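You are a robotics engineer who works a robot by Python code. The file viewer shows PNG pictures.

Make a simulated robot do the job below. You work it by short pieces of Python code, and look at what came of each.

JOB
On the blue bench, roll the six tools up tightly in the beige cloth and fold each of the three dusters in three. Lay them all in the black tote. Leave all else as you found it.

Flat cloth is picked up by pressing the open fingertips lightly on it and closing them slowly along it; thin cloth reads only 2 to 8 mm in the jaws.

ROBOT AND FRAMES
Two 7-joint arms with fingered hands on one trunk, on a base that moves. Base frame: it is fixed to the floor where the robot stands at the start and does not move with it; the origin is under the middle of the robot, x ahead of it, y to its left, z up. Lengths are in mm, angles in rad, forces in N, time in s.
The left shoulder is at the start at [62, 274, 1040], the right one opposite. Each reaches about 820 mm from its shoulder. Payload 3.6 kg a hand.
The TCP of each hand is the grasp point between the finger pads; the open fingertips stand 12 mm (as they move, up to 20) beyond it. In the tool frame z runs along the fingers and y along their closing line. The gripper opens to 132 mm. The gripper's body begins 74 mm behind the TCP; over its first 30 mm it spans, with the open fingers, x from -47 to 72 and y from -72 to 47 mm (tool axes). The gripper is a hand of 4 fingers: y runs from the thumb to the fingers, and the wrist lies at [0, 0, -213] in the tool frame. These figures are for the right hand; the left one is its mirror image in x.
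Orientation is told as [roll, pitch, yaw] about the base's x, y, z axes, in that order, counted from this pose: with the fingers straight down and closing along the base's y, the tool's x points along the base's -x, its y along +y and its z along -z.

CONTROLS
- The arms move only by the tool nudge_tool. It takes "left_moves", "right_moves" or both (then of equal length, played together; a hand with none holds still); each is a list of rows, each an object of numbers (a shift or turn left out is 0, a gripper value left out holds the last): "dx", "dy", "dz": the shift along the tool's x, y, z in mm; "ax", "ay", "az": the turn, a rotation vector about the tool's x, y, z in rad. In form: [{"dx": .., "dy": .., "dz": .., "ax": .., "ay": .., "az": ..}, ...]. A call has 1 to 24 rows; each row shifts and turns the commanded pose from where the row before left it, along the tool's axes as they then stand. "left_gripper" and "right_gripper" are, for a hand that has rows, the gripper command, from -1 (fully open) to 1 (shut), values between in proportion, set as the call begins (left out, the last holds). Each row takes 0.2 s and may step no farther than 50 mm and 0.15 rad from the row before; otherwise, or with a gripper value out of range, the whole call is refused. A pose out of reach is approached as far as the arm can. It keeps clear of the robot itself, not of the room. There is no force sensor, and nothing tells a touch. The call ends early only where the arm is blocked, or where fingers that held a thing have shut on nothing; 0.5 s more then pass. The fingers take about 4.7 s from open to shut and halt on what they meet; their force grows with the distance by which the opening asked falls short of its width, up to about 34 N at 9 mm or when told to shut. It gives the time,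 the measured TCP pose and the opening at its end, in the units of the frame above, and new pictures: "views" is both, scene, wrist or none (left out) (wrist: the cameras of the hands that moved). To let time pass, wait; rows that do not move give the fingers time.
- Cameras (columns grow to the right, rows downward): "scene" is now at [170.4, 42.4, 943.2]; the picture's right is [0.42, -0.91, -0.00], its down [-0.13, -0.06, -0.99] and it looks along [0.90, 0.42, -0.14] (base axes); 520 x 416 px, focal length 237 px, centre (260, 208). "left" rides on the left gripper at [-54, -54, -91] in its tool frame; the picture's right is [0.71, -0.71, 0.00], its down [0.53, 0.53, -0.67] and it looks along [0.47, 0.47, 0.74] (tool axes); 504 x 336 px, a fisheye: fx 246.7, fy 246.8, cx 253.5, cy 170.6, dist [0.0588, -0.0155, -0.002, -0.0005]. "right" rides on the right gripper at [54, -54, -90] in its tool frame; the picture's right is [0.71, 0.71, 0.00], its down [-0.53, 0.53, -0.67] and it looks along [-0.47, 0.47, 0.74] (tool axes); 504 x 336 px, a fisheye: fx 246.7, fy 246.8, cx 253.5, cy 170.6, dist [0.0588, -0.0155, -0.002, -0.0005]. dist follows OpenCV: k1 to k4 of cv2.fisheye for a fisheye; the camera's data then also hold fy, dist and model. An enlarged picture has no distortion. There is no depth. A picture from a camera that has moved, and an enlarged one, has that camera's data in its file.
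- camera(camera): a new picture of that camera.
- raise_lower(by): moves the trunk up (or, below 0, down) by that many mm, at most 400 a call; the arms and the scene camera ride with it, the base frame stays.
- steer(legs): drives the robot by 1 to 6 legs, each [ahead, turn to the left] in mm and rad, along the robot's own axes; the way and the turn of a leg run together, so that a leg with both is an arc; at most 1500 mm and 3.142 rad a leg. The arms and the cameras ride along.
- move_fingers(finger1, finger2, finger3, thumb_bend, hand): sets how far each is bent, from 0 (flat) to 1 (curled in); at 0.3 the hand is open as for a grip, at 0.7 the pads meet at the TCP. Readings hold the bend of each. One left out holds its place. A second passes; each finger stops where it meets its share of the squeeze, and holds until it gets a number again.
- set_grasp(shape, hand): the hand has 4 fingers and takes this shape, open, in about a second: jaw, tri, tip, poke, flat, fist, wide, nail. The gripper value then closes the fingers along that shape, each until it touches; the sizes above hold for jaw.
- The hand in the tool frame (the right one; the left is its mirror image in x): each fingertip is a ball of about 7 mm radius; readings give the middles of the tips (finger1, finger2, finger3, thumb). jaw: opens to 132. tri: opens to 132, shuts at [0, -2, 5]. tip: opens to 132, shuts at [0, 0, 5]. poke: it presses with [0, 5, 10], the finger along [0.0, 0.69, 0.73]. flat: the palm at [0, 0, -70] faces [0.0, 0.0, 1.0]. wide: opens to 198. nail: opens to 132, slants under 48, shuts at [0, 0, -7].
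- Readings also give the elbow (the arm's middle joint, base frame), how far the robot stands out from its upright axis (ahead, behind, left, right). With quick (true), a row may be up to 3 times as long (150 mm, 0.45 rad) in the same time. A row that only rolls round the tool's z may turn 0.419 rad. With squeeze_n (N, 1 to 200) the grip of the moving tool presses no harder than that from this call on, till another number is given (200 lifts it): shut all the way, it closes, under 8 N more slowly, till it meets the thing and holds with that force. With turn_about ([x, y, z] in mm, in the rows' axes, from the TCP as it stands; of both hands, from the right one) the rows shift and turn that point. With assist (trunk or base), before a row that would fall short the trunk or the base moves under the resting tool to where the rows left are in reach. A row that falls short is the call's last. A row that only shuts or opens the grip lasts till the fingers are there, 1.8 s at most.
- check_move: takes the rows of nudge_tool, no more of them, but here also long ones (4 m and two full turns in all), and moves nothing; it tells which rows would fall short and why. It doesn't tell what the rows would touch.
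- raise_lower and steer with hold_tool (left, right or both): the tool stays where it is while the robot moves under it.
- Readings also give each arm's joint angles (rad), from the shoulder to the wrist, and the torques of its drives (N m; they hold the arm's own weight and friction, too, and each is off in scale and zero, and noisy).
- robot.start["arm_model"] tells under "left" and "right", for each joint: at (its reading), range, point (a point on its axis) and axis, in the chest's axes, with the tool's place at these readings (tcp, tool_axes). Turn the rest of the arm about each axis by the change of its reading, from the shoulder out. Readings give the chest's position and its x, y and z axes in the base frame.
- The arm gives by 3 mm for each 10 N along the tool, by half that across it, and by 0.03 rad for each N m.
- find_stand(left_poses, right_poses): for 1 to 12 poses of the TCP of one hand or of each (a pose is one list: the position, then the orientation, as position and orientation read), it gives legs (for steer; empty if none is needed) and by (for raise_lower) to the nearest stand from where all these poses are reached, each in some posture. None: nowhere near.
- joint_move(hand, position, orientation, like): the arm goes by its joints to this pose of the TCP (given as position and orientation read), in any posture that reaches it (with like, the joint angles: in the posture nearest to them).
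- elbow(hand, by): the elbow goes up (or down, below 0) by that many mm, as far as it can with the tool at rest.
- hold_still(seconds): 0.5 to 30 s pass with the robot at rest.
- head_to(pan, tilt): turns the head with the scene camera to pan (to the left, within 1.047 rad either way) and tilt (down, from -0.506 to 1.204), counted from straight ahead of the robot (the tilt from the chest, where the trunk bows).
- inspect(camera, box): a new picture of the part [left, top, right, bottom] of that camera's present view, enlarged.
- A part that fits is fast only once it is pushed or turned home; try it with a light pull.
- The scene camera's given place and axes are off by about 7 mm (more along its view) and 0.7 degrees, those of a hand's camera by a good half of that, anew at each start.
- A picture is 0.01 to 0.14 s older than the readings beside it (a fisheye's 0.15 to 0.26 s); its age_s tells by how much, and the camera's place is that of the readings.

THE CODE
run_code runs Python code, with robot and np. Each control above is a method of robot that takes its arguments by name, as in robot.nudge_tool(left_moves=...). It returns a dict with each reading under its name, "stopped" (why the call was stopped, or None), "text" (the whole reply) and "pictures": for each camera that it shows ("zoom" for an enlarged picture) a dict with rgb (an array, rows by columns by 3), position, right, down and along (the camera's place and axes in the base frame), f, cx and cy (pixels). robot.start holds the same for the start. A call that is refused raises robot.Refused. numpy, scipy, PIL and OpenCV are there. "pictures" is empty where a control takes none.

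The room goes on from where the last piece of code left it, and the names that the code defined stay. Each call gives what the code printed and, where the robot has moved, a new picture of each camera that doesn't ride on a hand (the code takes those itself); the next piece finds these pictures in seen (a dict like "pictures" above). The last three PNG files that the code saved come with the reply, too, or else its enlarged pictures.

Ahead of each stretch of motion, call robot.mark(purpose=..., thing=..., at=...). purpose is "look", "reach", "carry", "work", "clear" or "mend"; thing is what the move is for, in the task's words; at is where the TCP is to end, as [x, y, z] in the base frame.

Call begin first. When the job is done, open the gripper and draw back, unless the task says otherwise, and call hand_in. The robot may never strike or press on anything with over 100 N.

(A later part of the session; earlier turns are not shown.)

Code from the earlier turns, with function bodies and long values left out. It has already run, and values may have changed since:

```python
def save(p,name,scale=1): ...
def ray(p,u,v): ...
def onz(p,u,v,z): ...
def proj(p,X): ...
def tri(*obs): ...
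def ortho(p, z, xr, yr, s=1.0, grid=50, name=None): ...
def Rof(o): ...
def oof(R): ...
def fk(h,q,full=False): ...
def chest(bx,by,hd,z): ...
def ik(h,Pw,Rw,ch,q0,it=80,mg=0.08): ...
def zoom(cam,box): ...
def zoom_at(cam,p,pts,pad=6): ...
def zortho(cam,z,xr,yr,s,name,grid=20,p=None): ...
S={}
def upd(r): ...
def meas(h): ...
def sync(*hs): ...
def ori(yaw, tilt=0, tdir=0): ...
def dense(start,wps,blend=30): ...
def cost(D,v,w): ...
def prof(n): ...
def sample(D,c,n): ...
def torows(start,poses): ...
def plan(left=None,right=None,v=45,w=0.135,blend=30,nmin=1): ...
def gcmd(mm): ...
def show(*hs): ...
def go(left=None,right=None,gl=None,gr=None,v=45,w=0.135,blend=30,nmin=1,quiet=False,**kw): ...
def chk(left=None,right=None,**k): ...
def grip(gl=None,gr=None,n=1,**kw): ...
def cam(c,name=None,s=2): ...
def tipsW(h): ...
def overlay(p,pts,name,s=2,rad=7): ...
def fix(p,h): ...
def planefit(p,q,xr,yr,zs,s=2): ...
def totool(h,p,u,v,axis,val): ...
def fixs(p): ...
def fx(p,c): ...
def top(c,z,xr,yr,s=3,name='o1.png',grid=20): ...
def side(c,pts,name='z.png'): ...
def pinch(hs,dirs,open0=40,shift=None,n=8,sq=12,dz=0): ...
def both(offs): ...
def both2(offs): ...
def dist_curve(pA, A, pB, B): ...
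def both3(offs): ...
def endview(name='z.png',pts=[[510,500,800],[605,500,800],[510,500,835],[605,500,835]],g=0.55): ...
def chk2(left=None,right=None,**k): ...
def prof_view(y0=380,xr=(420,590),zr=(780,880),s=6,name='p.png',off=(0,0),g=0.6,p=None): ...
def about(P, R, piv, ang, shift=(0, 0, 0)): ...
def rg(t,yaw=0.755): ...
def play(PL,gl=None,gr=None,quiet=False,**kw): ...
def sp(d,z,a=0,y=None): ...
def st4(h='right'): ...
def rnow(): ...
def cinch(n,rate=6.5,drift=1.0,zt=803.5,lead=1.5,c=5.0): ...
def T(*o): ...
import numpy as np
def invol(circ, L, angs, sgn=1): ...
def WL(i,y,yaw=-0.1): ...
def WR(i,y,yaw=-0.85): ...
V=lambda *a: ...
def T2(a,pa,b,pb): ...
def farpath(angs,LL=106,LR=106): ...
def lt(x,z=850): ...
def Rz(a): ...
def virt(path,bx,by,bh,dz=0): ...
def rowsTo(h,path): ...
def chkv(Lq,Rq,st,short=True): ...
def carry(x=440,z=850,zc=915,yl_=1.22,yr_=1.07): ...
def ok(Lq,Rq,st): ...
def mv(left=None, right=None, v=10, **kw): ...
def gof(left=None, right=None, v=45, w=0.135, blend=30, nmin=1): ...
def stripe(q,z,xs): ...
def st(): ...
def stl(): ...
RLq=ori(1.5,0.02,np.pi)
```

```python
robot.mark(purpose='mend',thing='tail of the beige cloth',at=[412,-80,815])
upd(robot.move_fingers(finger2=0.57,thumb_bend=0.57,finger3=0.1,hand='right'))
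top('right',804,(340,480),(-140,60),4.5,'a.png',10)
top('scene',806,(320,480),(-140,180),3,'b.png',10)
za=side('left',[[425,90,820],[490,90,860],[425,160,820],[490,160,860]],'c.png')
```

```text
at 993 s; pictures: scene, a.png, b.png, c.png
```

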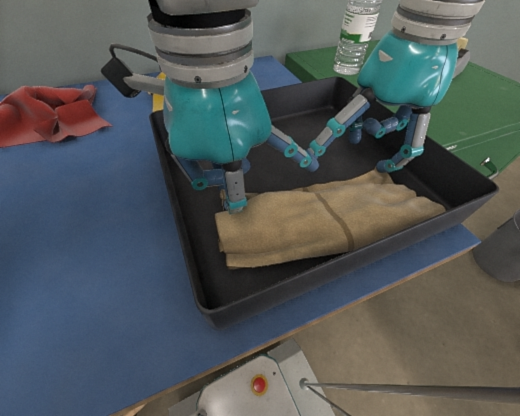

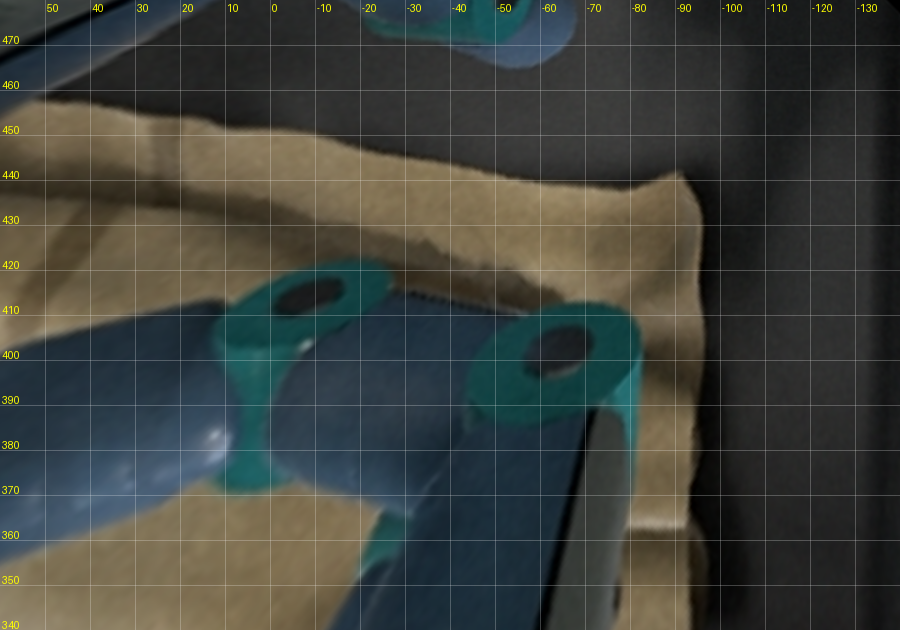

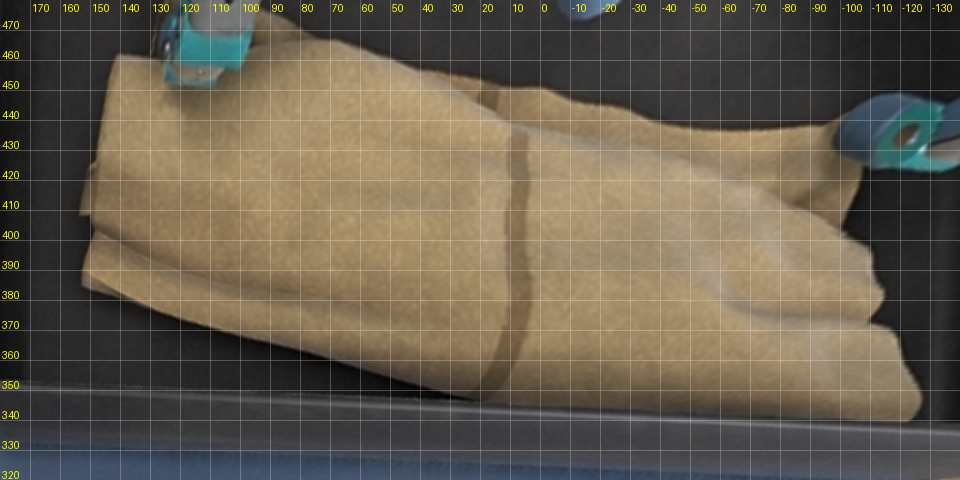

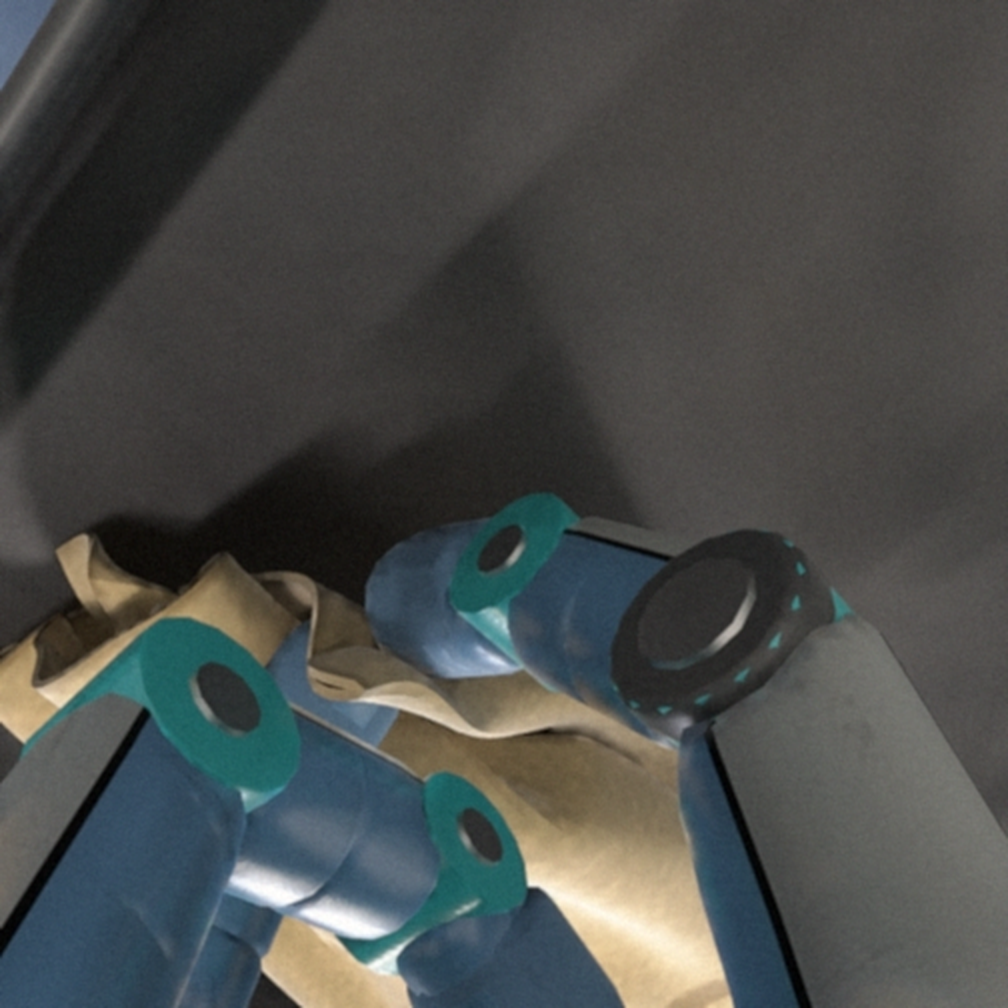

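```python
Rq=ori(1.43,0.01,np.pi)
upd(robot.move_fingers(finger3=0.0,hand='right'))
gof(right=[(V(445,-80,822),Rq),V(438,-80,818),V(421,-80,817.5)],v=7,blend=4); st()
mv(right=V(420,-80,814.3)); st(); print(np.array(S['right_fingertips']).round(1))
za=side('right',[[385,-40,800],[460,-40,820],[385,-110,800],[460,-110,820]],'a.png'); zb=side('scene',[[380,-40,800],[460,-40,830],[380,-120,800],[460,-120,830]],'c.png')
```

```text
cmd [421.  -80.  817.5] err [-1.8 -0.9  0.7] [1.0, 0.56, 0.01, 0.56] [[390.0, -76.0, 812.0], [449.0, -86.0, 814.0]]
cmd [420.  -80.  814.3] err [-1.7 -0.5  1.1] [1.0, 0.57, 0.01, 0.56] [[389.0, -76.0, 811.0], [448.0, -85.0, 811.0]]
[[-16.8  -0.6 -38.3]
 [  0.   29.3   4.7]
 [-98.4  -0.1 -11.4]
 [  0.5 -29.9   4.4]]
at 996 s; pictures: scene, a.png, c.png
```

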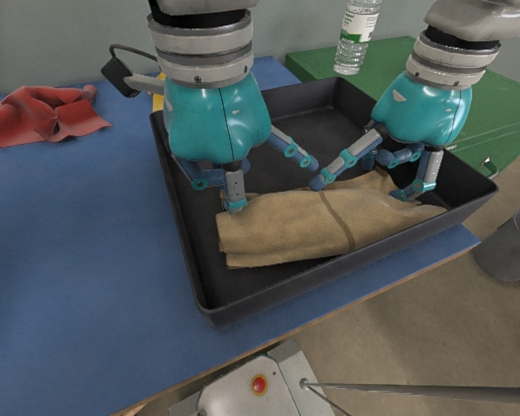

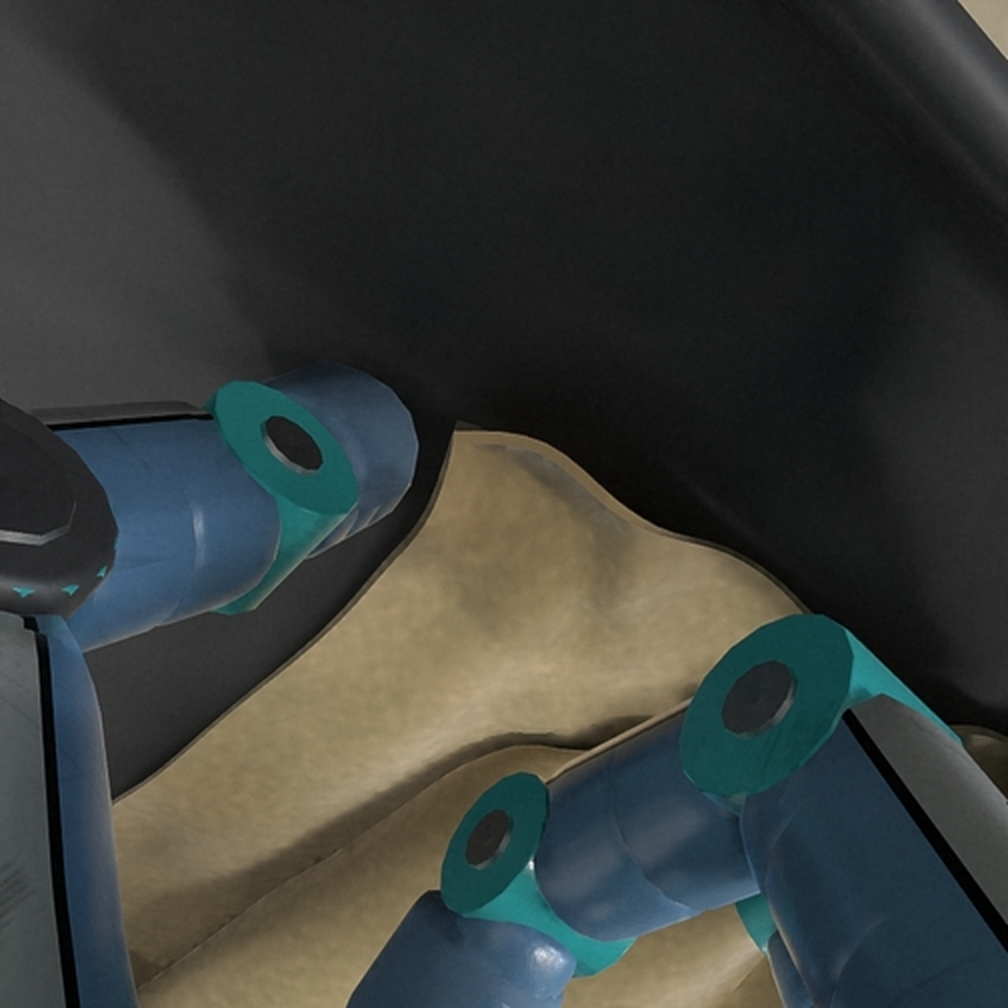

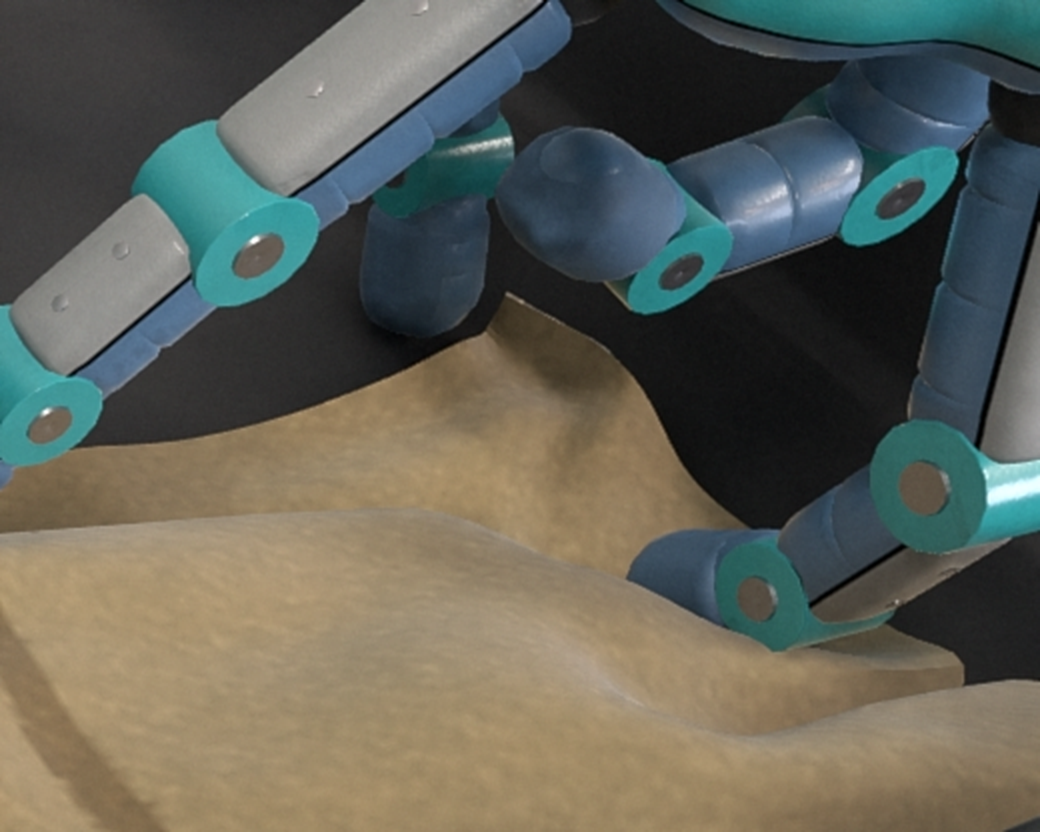

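```python
upd(robot.move_fingers(finger2=0.72,thumb_bend=0.73,hand='right')); st(); print(np.array(S['right_fingertips']).round(1))
za=side('right',[[385,-40,800],[460,-40,820],[385,-110,800],[460,-110,820]],'a.png'); zb=side('scene',[[380,-40,800],[460,-40,830],[380,-120,800],[460,-120,830]],'c.png')
```

```text
cmd [420.  -80.  814.3] err [-3.2  0.   1.3] [1.0, 0.67, 0.01, 0.75] [[407.0, -79.0, 809.0], [421.0, -81.0, 813.0]]
[[-16.8  -0.6 -38.3]
 [  0.5   9.9   6.6]
 [-98.4  -0.1 -11.4]
 [  0.6  -4.1   2.8]]
at 998 s; pictures: scene, a.png, c.png
```

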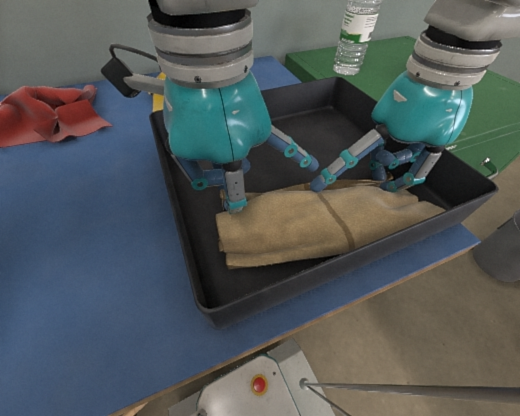

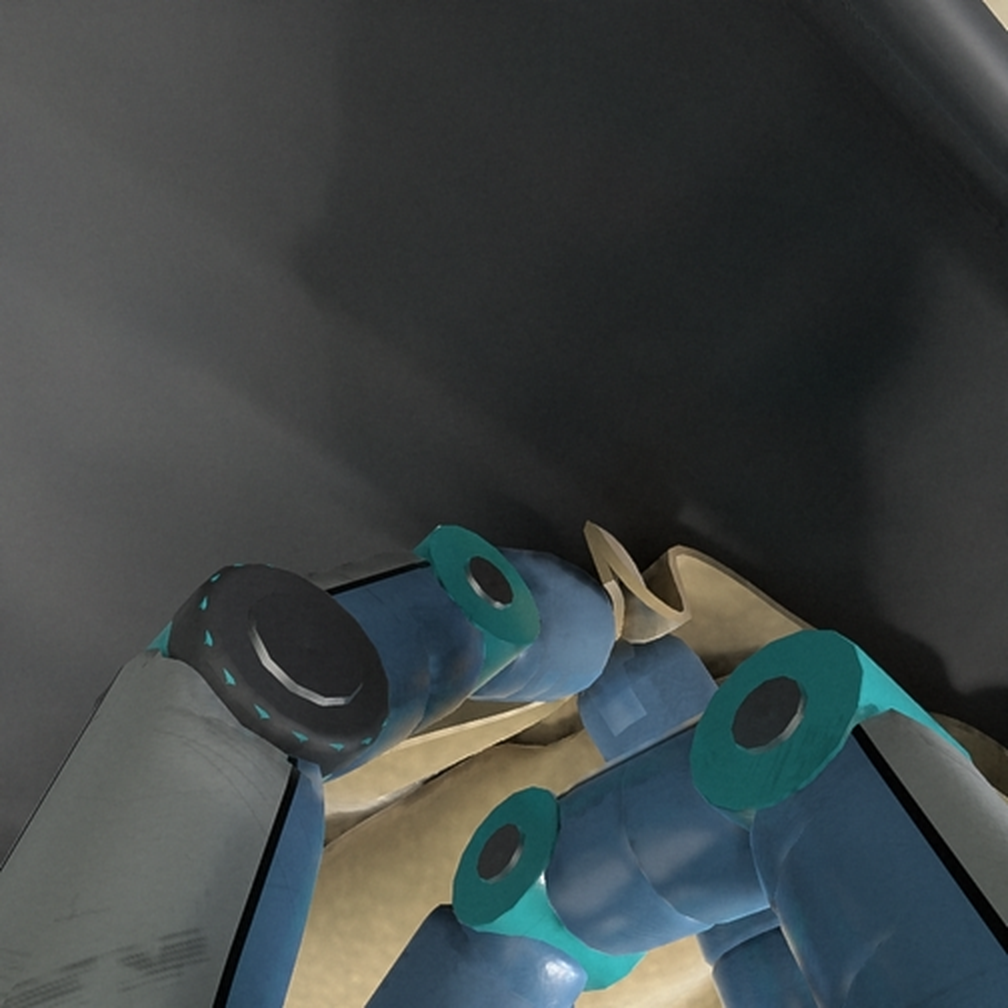

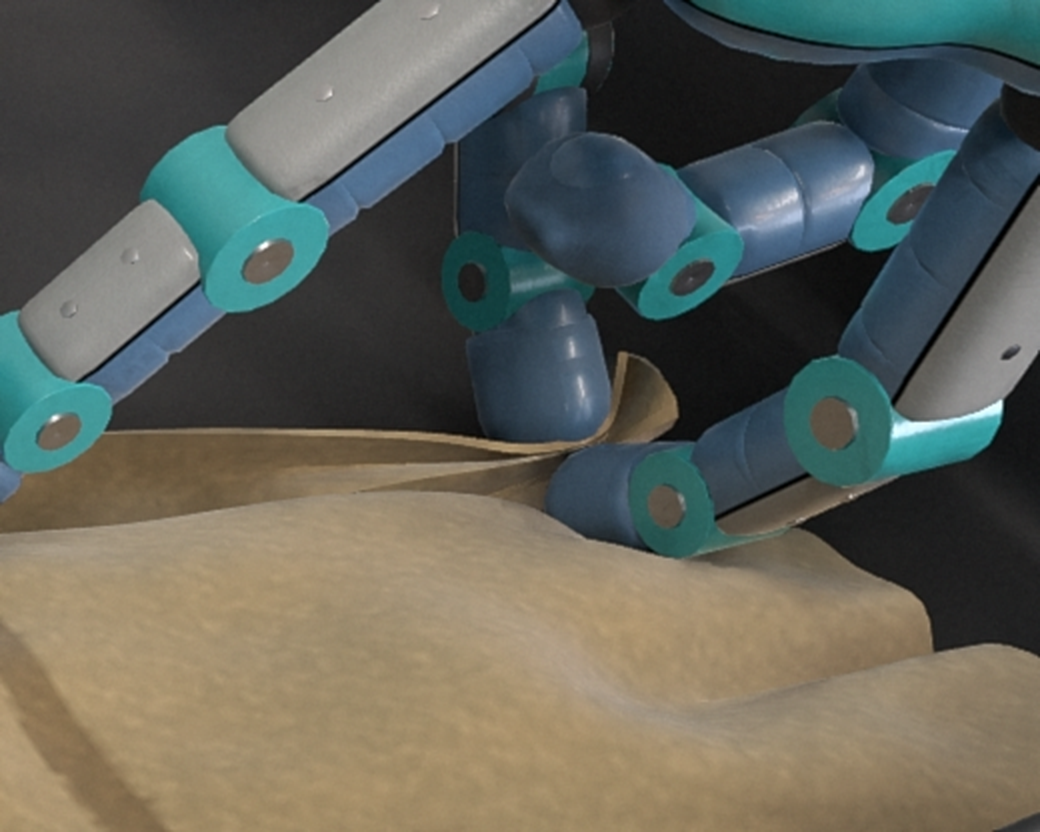

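```python
robot.mark(purpose='work',thing='tail of the beige cloth',at=[450,-78,841])
gof(right=[V(421,-79,822),V(432,-78,834),V(450,-78,841)],v=5,blend=4); st(); print(np.array(S['right_fingertips']).round(1))
za=side('right',[[415,-40,820],[490,-40,850],[415,-110,820],[490,-110,850]],'a.png');side('scene',[[340,160,800],[500,160,860],[340,-110,800],[500,-110,860]],'c.png')
```

```text
cmd [450. -78. 841.] err [-2.1 -0.2  0.2] [1.0, 0.67, 0.01, 0.73] [[438.0, -77.0, 835.0], [450.0, -79.0, 838.0]]
[[-16.8  -0.6 -38.3]
 [  0.5   9.9   6.6]
 [-98.4  -0.1 -11.4]
 [  0.1  -2.5   3.6]]
at 1000 s; pictures: scene, a.png, c.png
```

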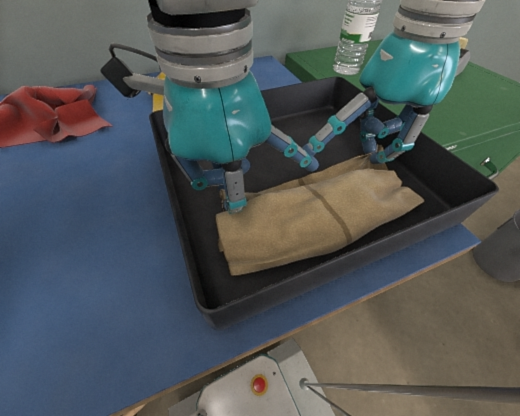

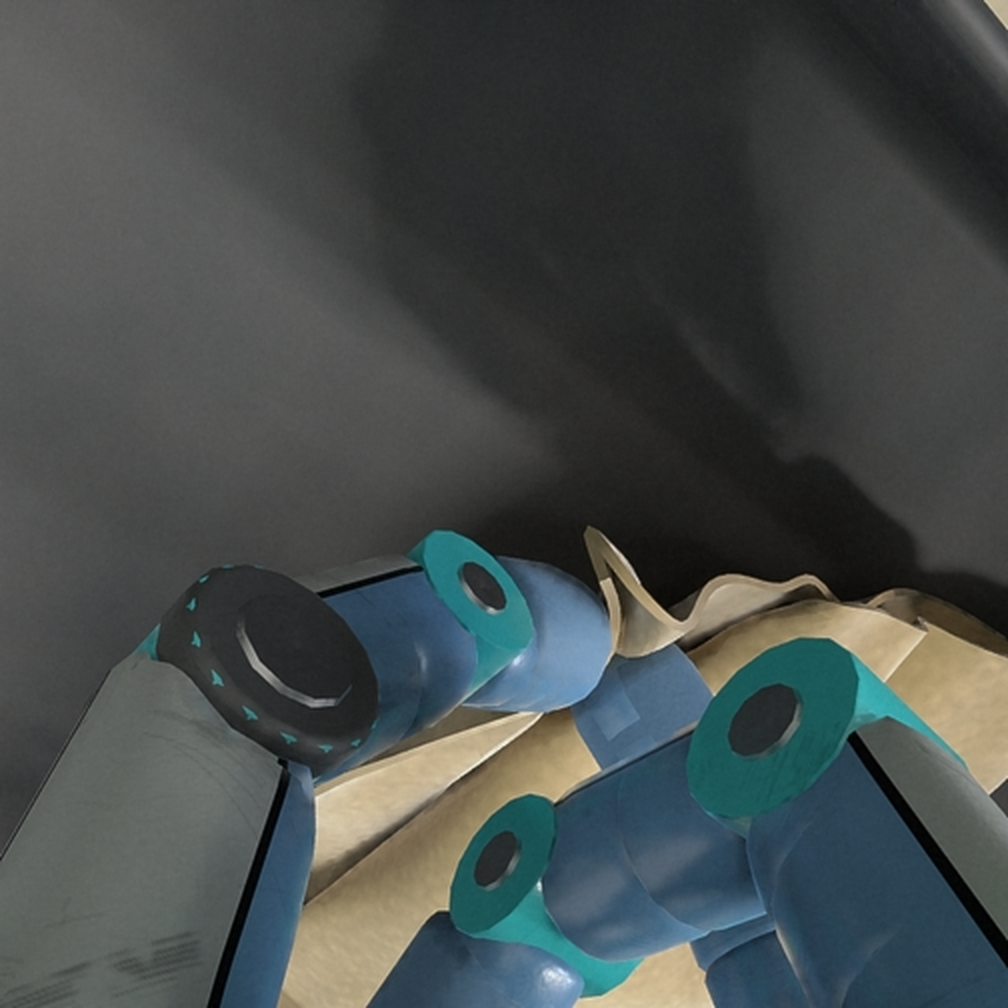

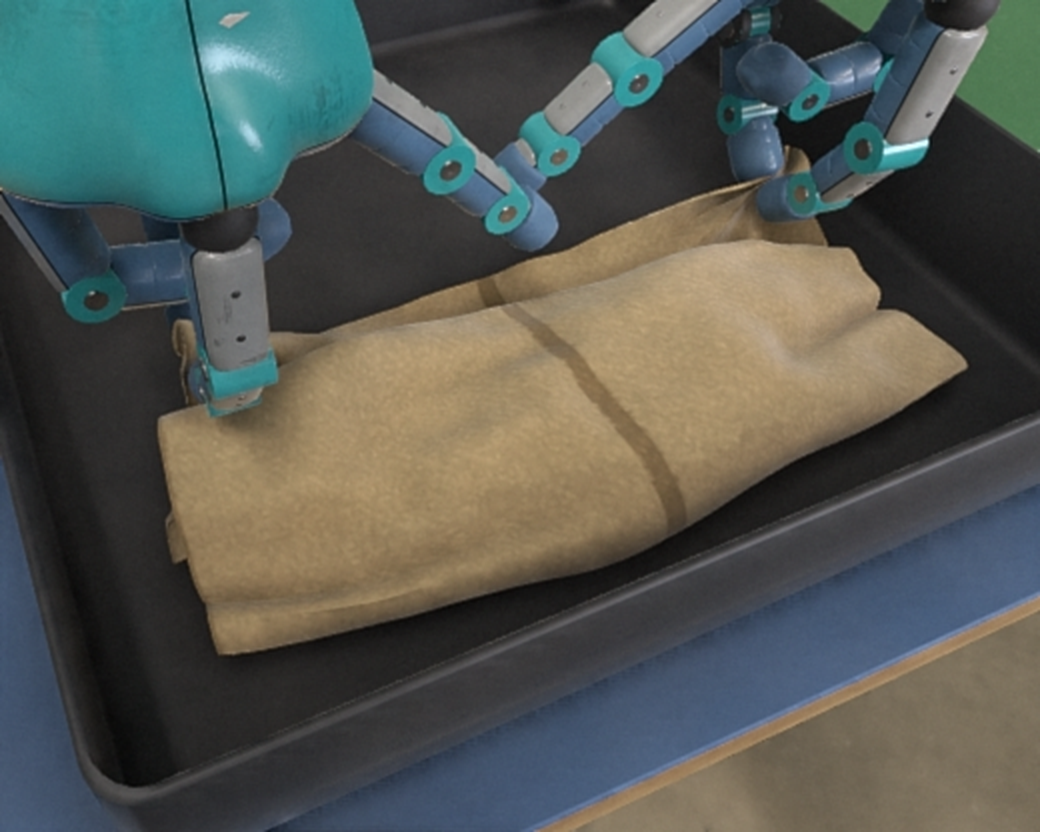

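```python
robot.mark(purpose='work',thing='tool roll',at=[555,128,853])
gof(left=[V(555,128,853)],right=[V(550,-78,849)],v=10); stl(); st()
cam('left','a.png');cam('right','b.png');cam('scene','c.png')
```

```text
L cmd [555. 128. 853.] err [ 0.2 -1.2  0.6] [1.0, 0.7, 0.0, 0.71] [[547.0, 128.0, 849.0], [560.0, 126.0, 850.0]]
cmd [550. -78. 849.] err [-2.7 -0.8  0. ] [1.0, 0.67, 0.01, 0.73] [[537.0, -78.0, 842.0], [550.0, -79.0, 845.0]]
at 1003 s; pictures: scene, a.png, b.png, c.png
```

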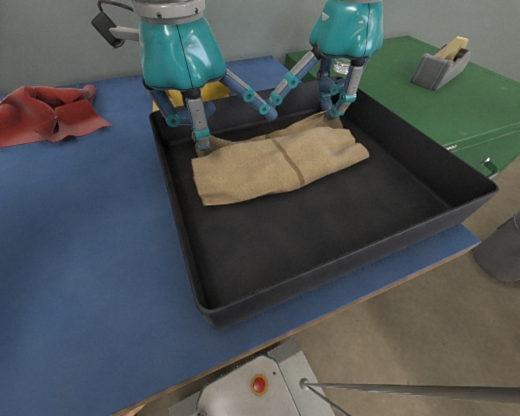

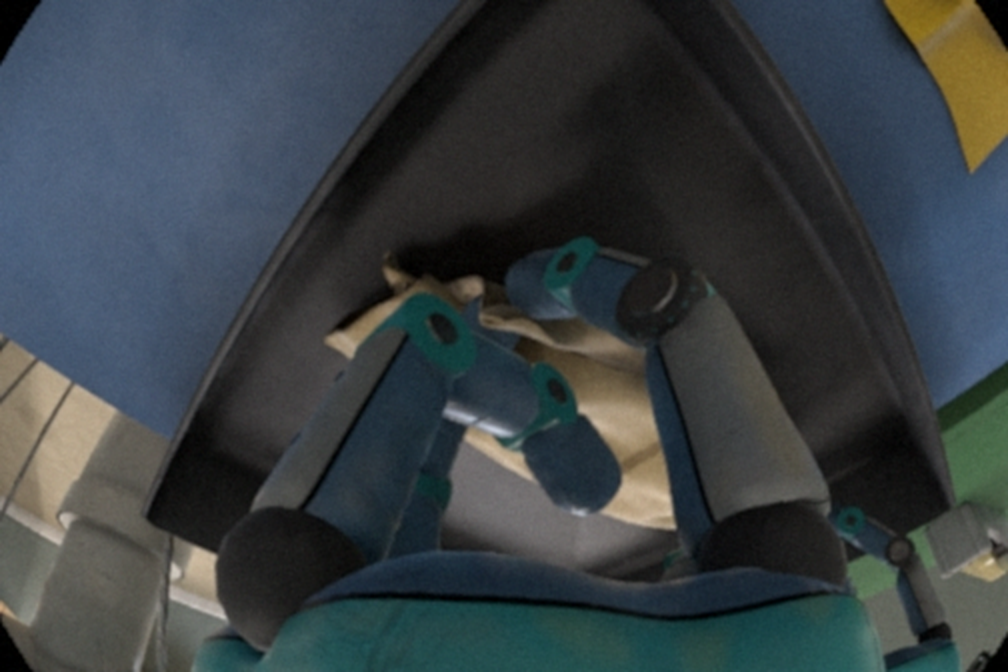

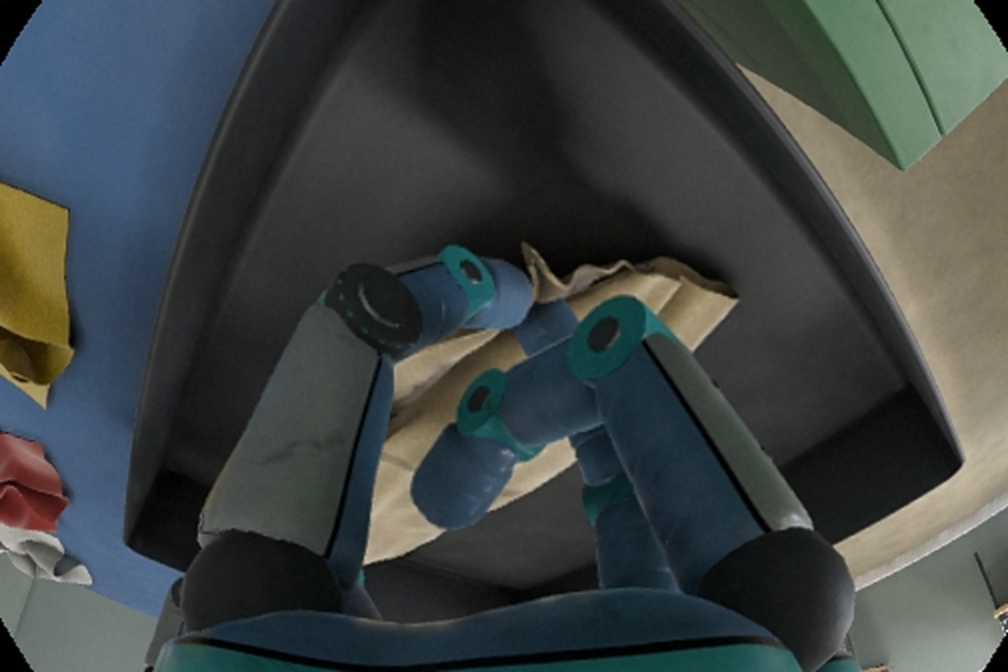

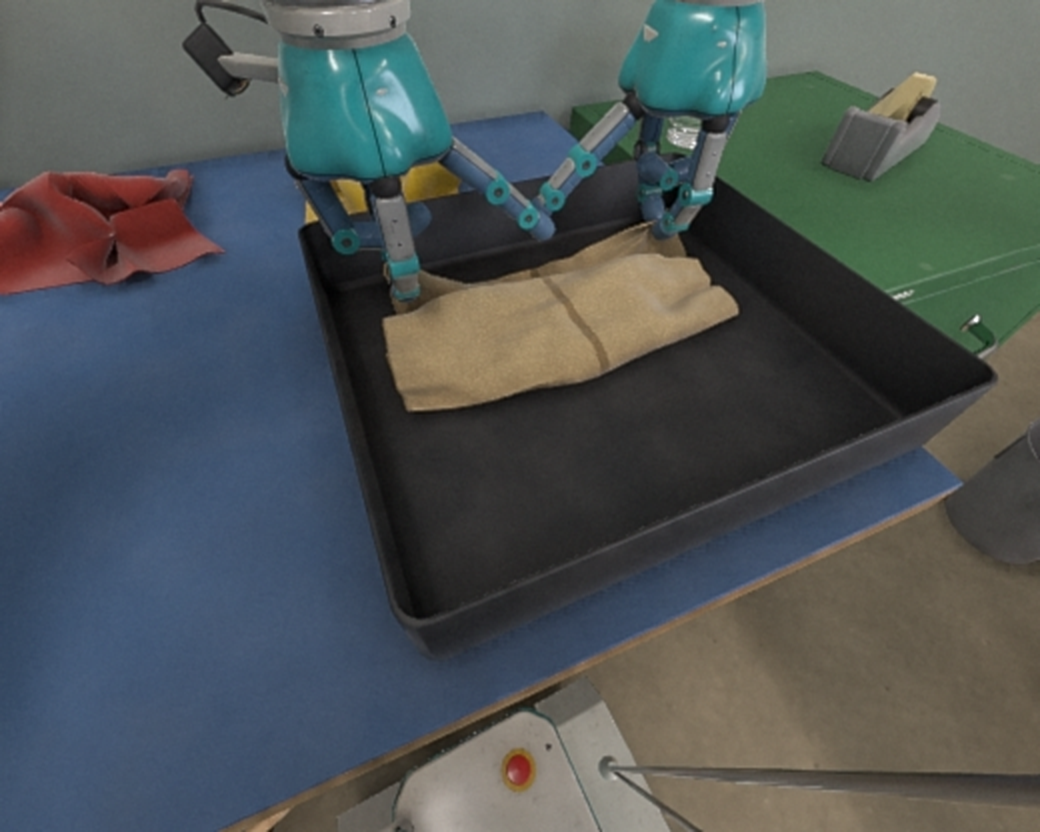

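```python
robot.mark(purpose='work',thing='tool roll',at=[505,134,890])
gof(left=[V(540,131,868),V(520,133,880),V(505,134,890)],right=[V(537,-81,866),V(519,-84,878),V(505,-85,888)],v=6,blend=10); stl(); st()
top('scene',820,(380,600),(-140,180),3,'a.png',10)
cam('right','b.png');side('scene',[[400,160,800],[560,160,900],[400,-110,800],[560,-110,900]],'c.png')
```

```text
L cmd [505. 134. 890.] err [ 0.1 -0.7  0.5] [1.0, 0.7, 0.0, 0.71] [[497.0, 134.0, 886.0], [510.0, 133.0, 887.0]]
cmd [505. -85. 888.] err [-2.3 -1.  -0.1] [1.0, 0.67, 0.01, 0.73] [[493.0, -85.0, 881.0], [505.0, -86.0, 884.0]]
at 1006 s; pictures: scene, a.png, b.png, c.png
```

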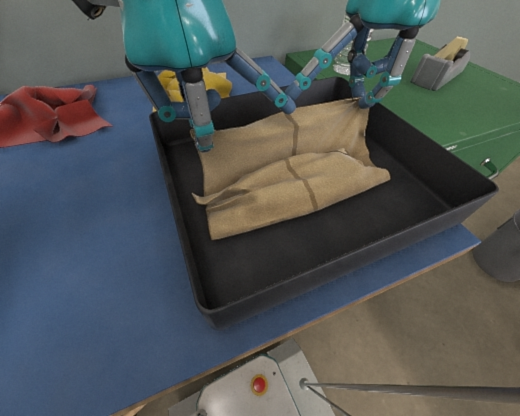

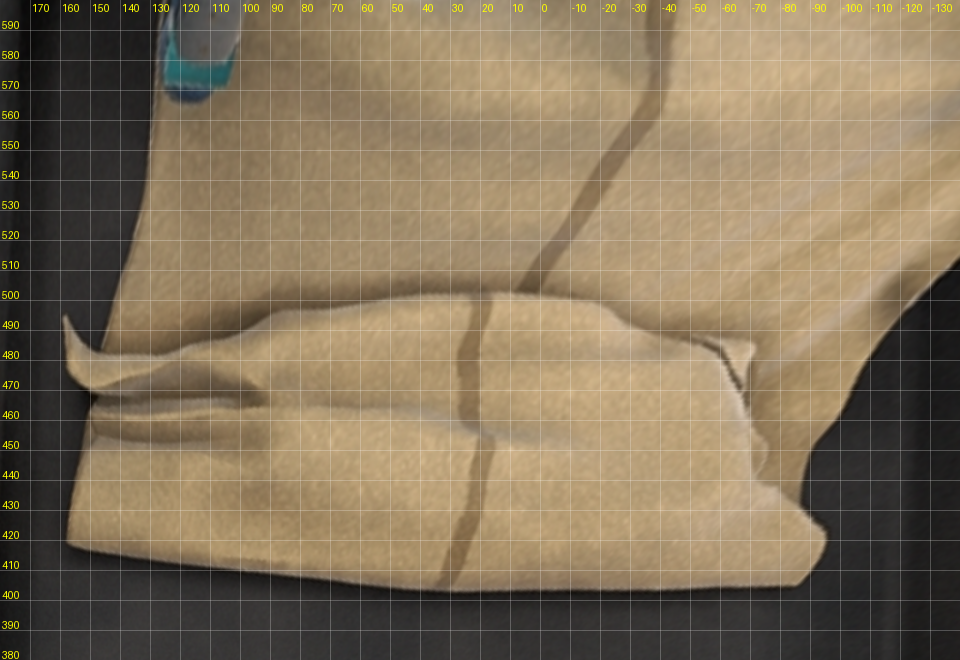

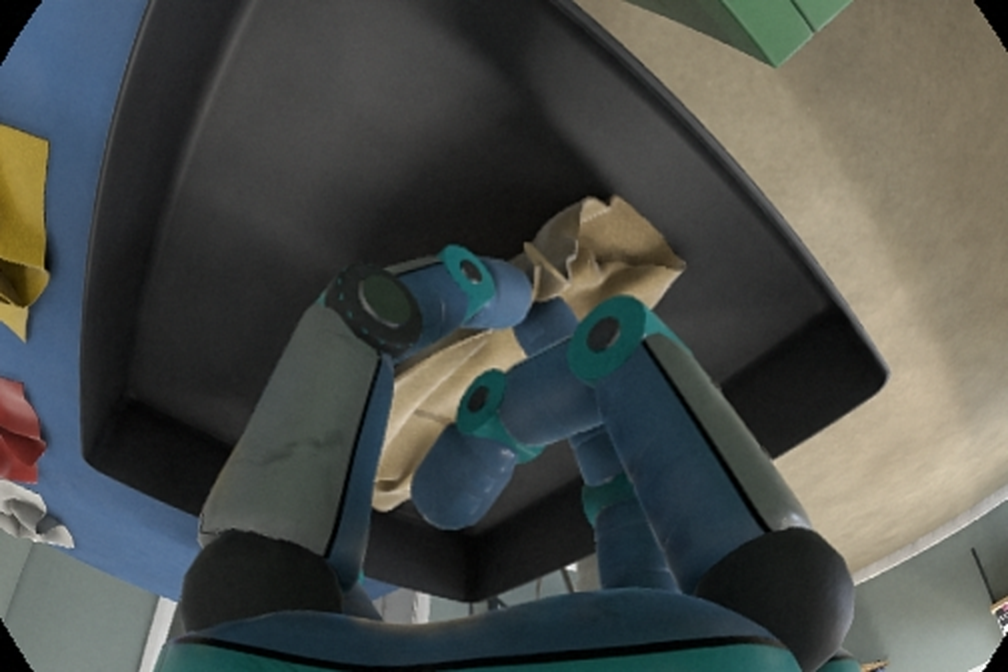

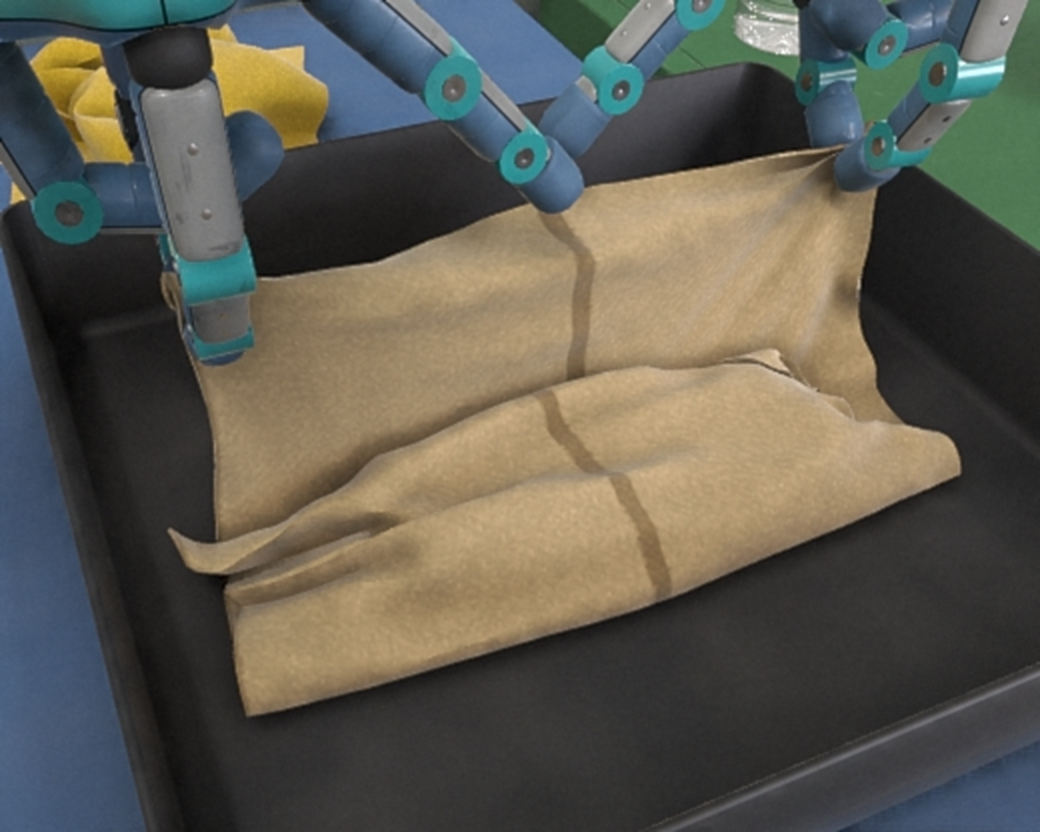

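```python
cam('left','a.png')
zl=side('left',[[400,60,800],[530,60,860],[400,170,800],[530,170,860]],'b.png')
zr=side('right',[[400,-30,800],[530,-30,860],[400,-120,800],[530,-120,860]],'c.png')
```

```text
at 1006 s; pictures: a.png, b.png, c.png
```

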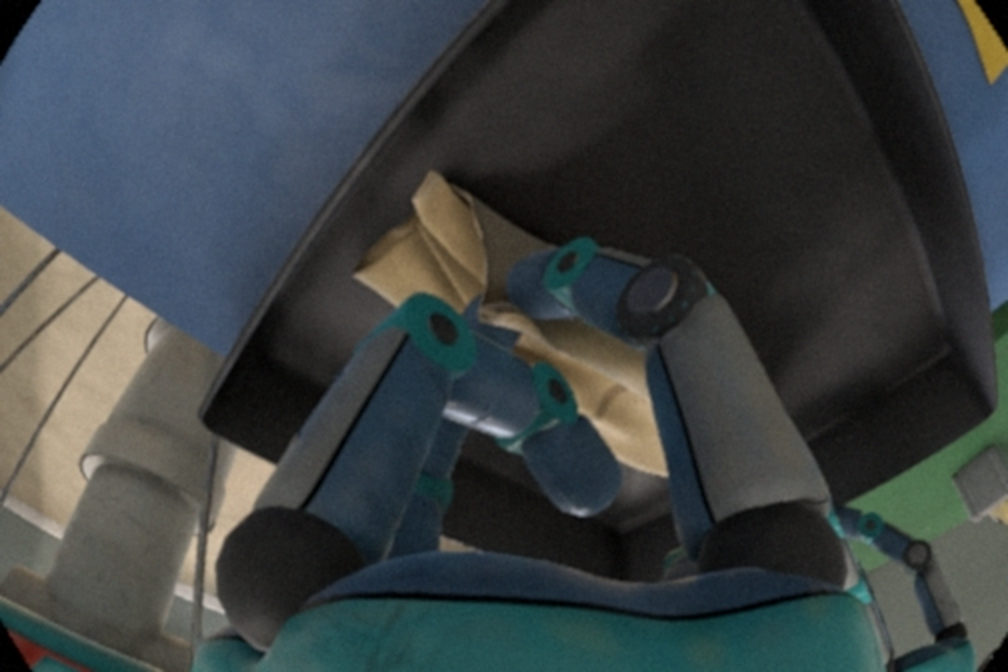

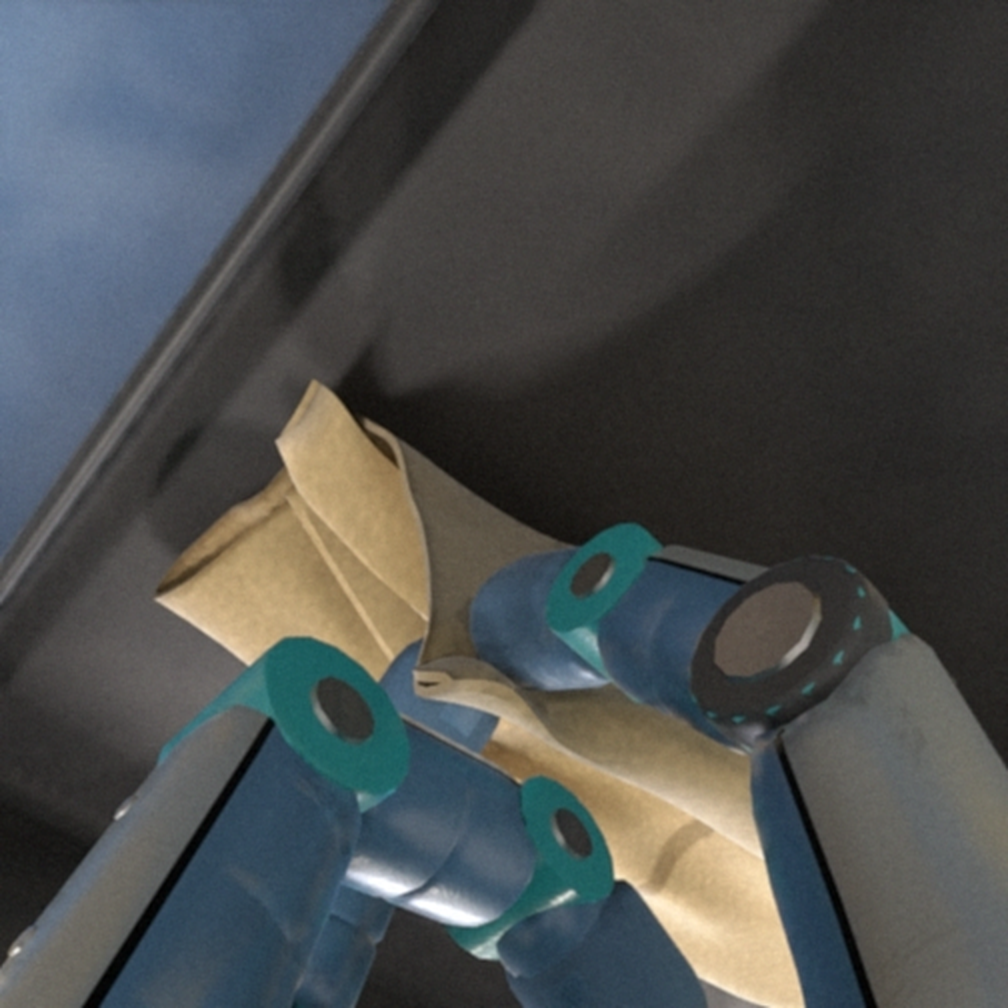

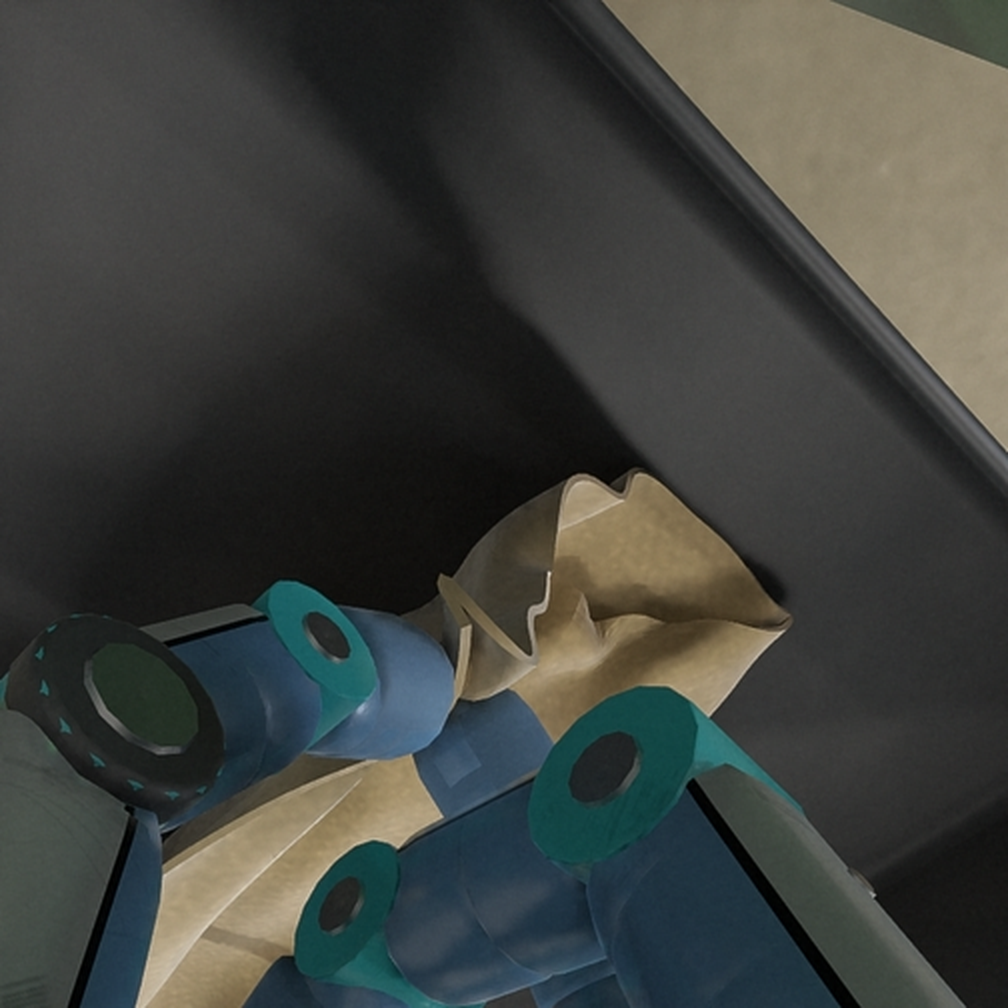

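```python
zs=side('scene',[[400,160,800],[560,160,900],[400,-110,800],[560,-110,900]],'c.png')
print('rear',T2(zs,(543,393),zl,(702,826)))
print('mid',T2(zs,(596,468),zl,(655,876)))
print('flap corner L',T2(zs,(168,530),zl,(316,382)))
print('front fold L',T2(zs,(248,715),zl,(157,597)))
print('front fold R',T2(zs,(960,470),zr,(790,622)))
print('flap corner R',T2(zs,(778,352),zr,(582,597)))
```

```text
rear (array([473.4,  41. , 843.2]), [5.2, 5.2])
mid (array([449. ,  31.3, 832.7]), [0.7, 0.7])
flap corner L (array([491.3, 160.2, 822.9]), [1.1, 1.1])
front fold L (array([425.2, 157.5, 810.1]), [0.3, 0.3])
front fold R (array([415.6, -99.2, 806.8]), [2.7, 2.7])
flap corner R (array([473.3, -76.4, 823.9]), [10.9, 10.9])
at 1006 s; pictures: c.png
```

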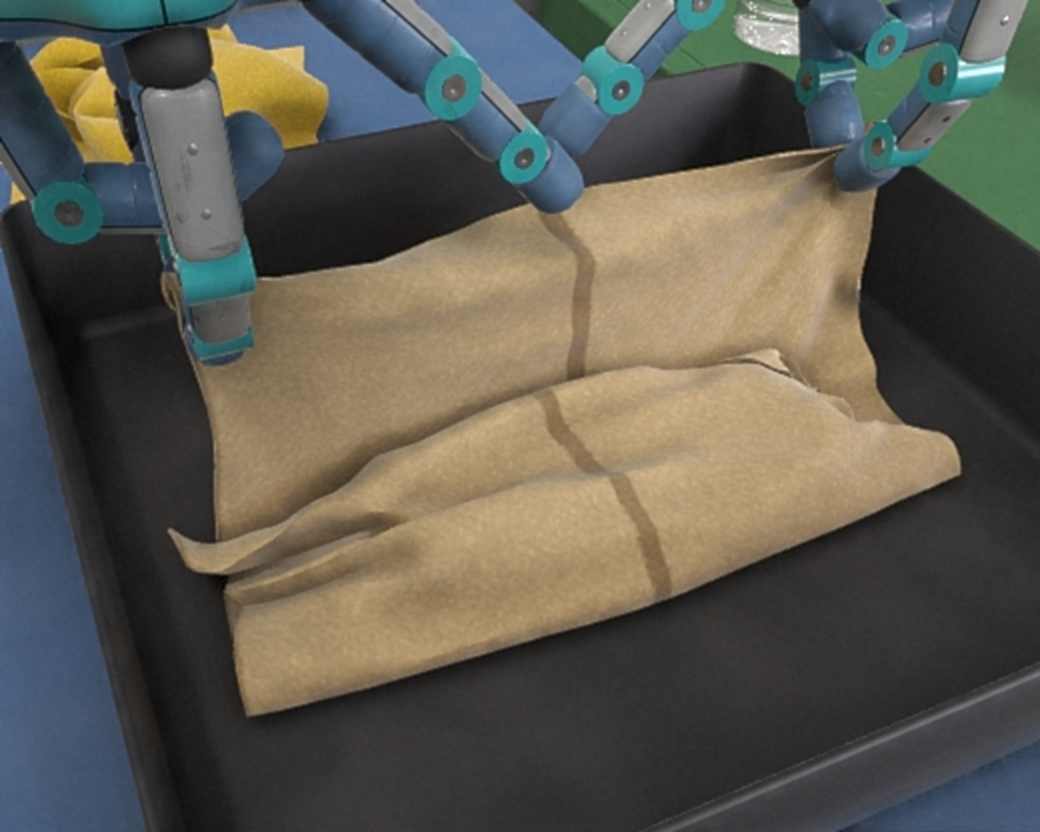

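```python
gof(left=[V(474,134,908)],right=[V(474,-85,906)],v=6); stl(); st()
top('scene',815,(380,560),(-140,180),3,'a.png',10)
cam('left','b.png');zs=side('scene',[[400,160,800],[560,160,900],[400,-110,800],[560,-110,900]],'c.png')
```

```text
L cmd [474. 134. 908.] err [-0.5 -0.6  0.6] [1.0, 0.7, 0.0, 0.71] [[465.0, 134.0, 904.0], [478.0, 133.0, 905.0]]
cmd [474. -85. 906.] err [-1.7 -1.  -0.3] [1.0, 0.67, 0.01, 0.73] [[462.0, -85.0, 899.0], [475.0, -86.0, 902.0]]
at 1008 s; pictures: scene, a.png, b.png, c.png
```

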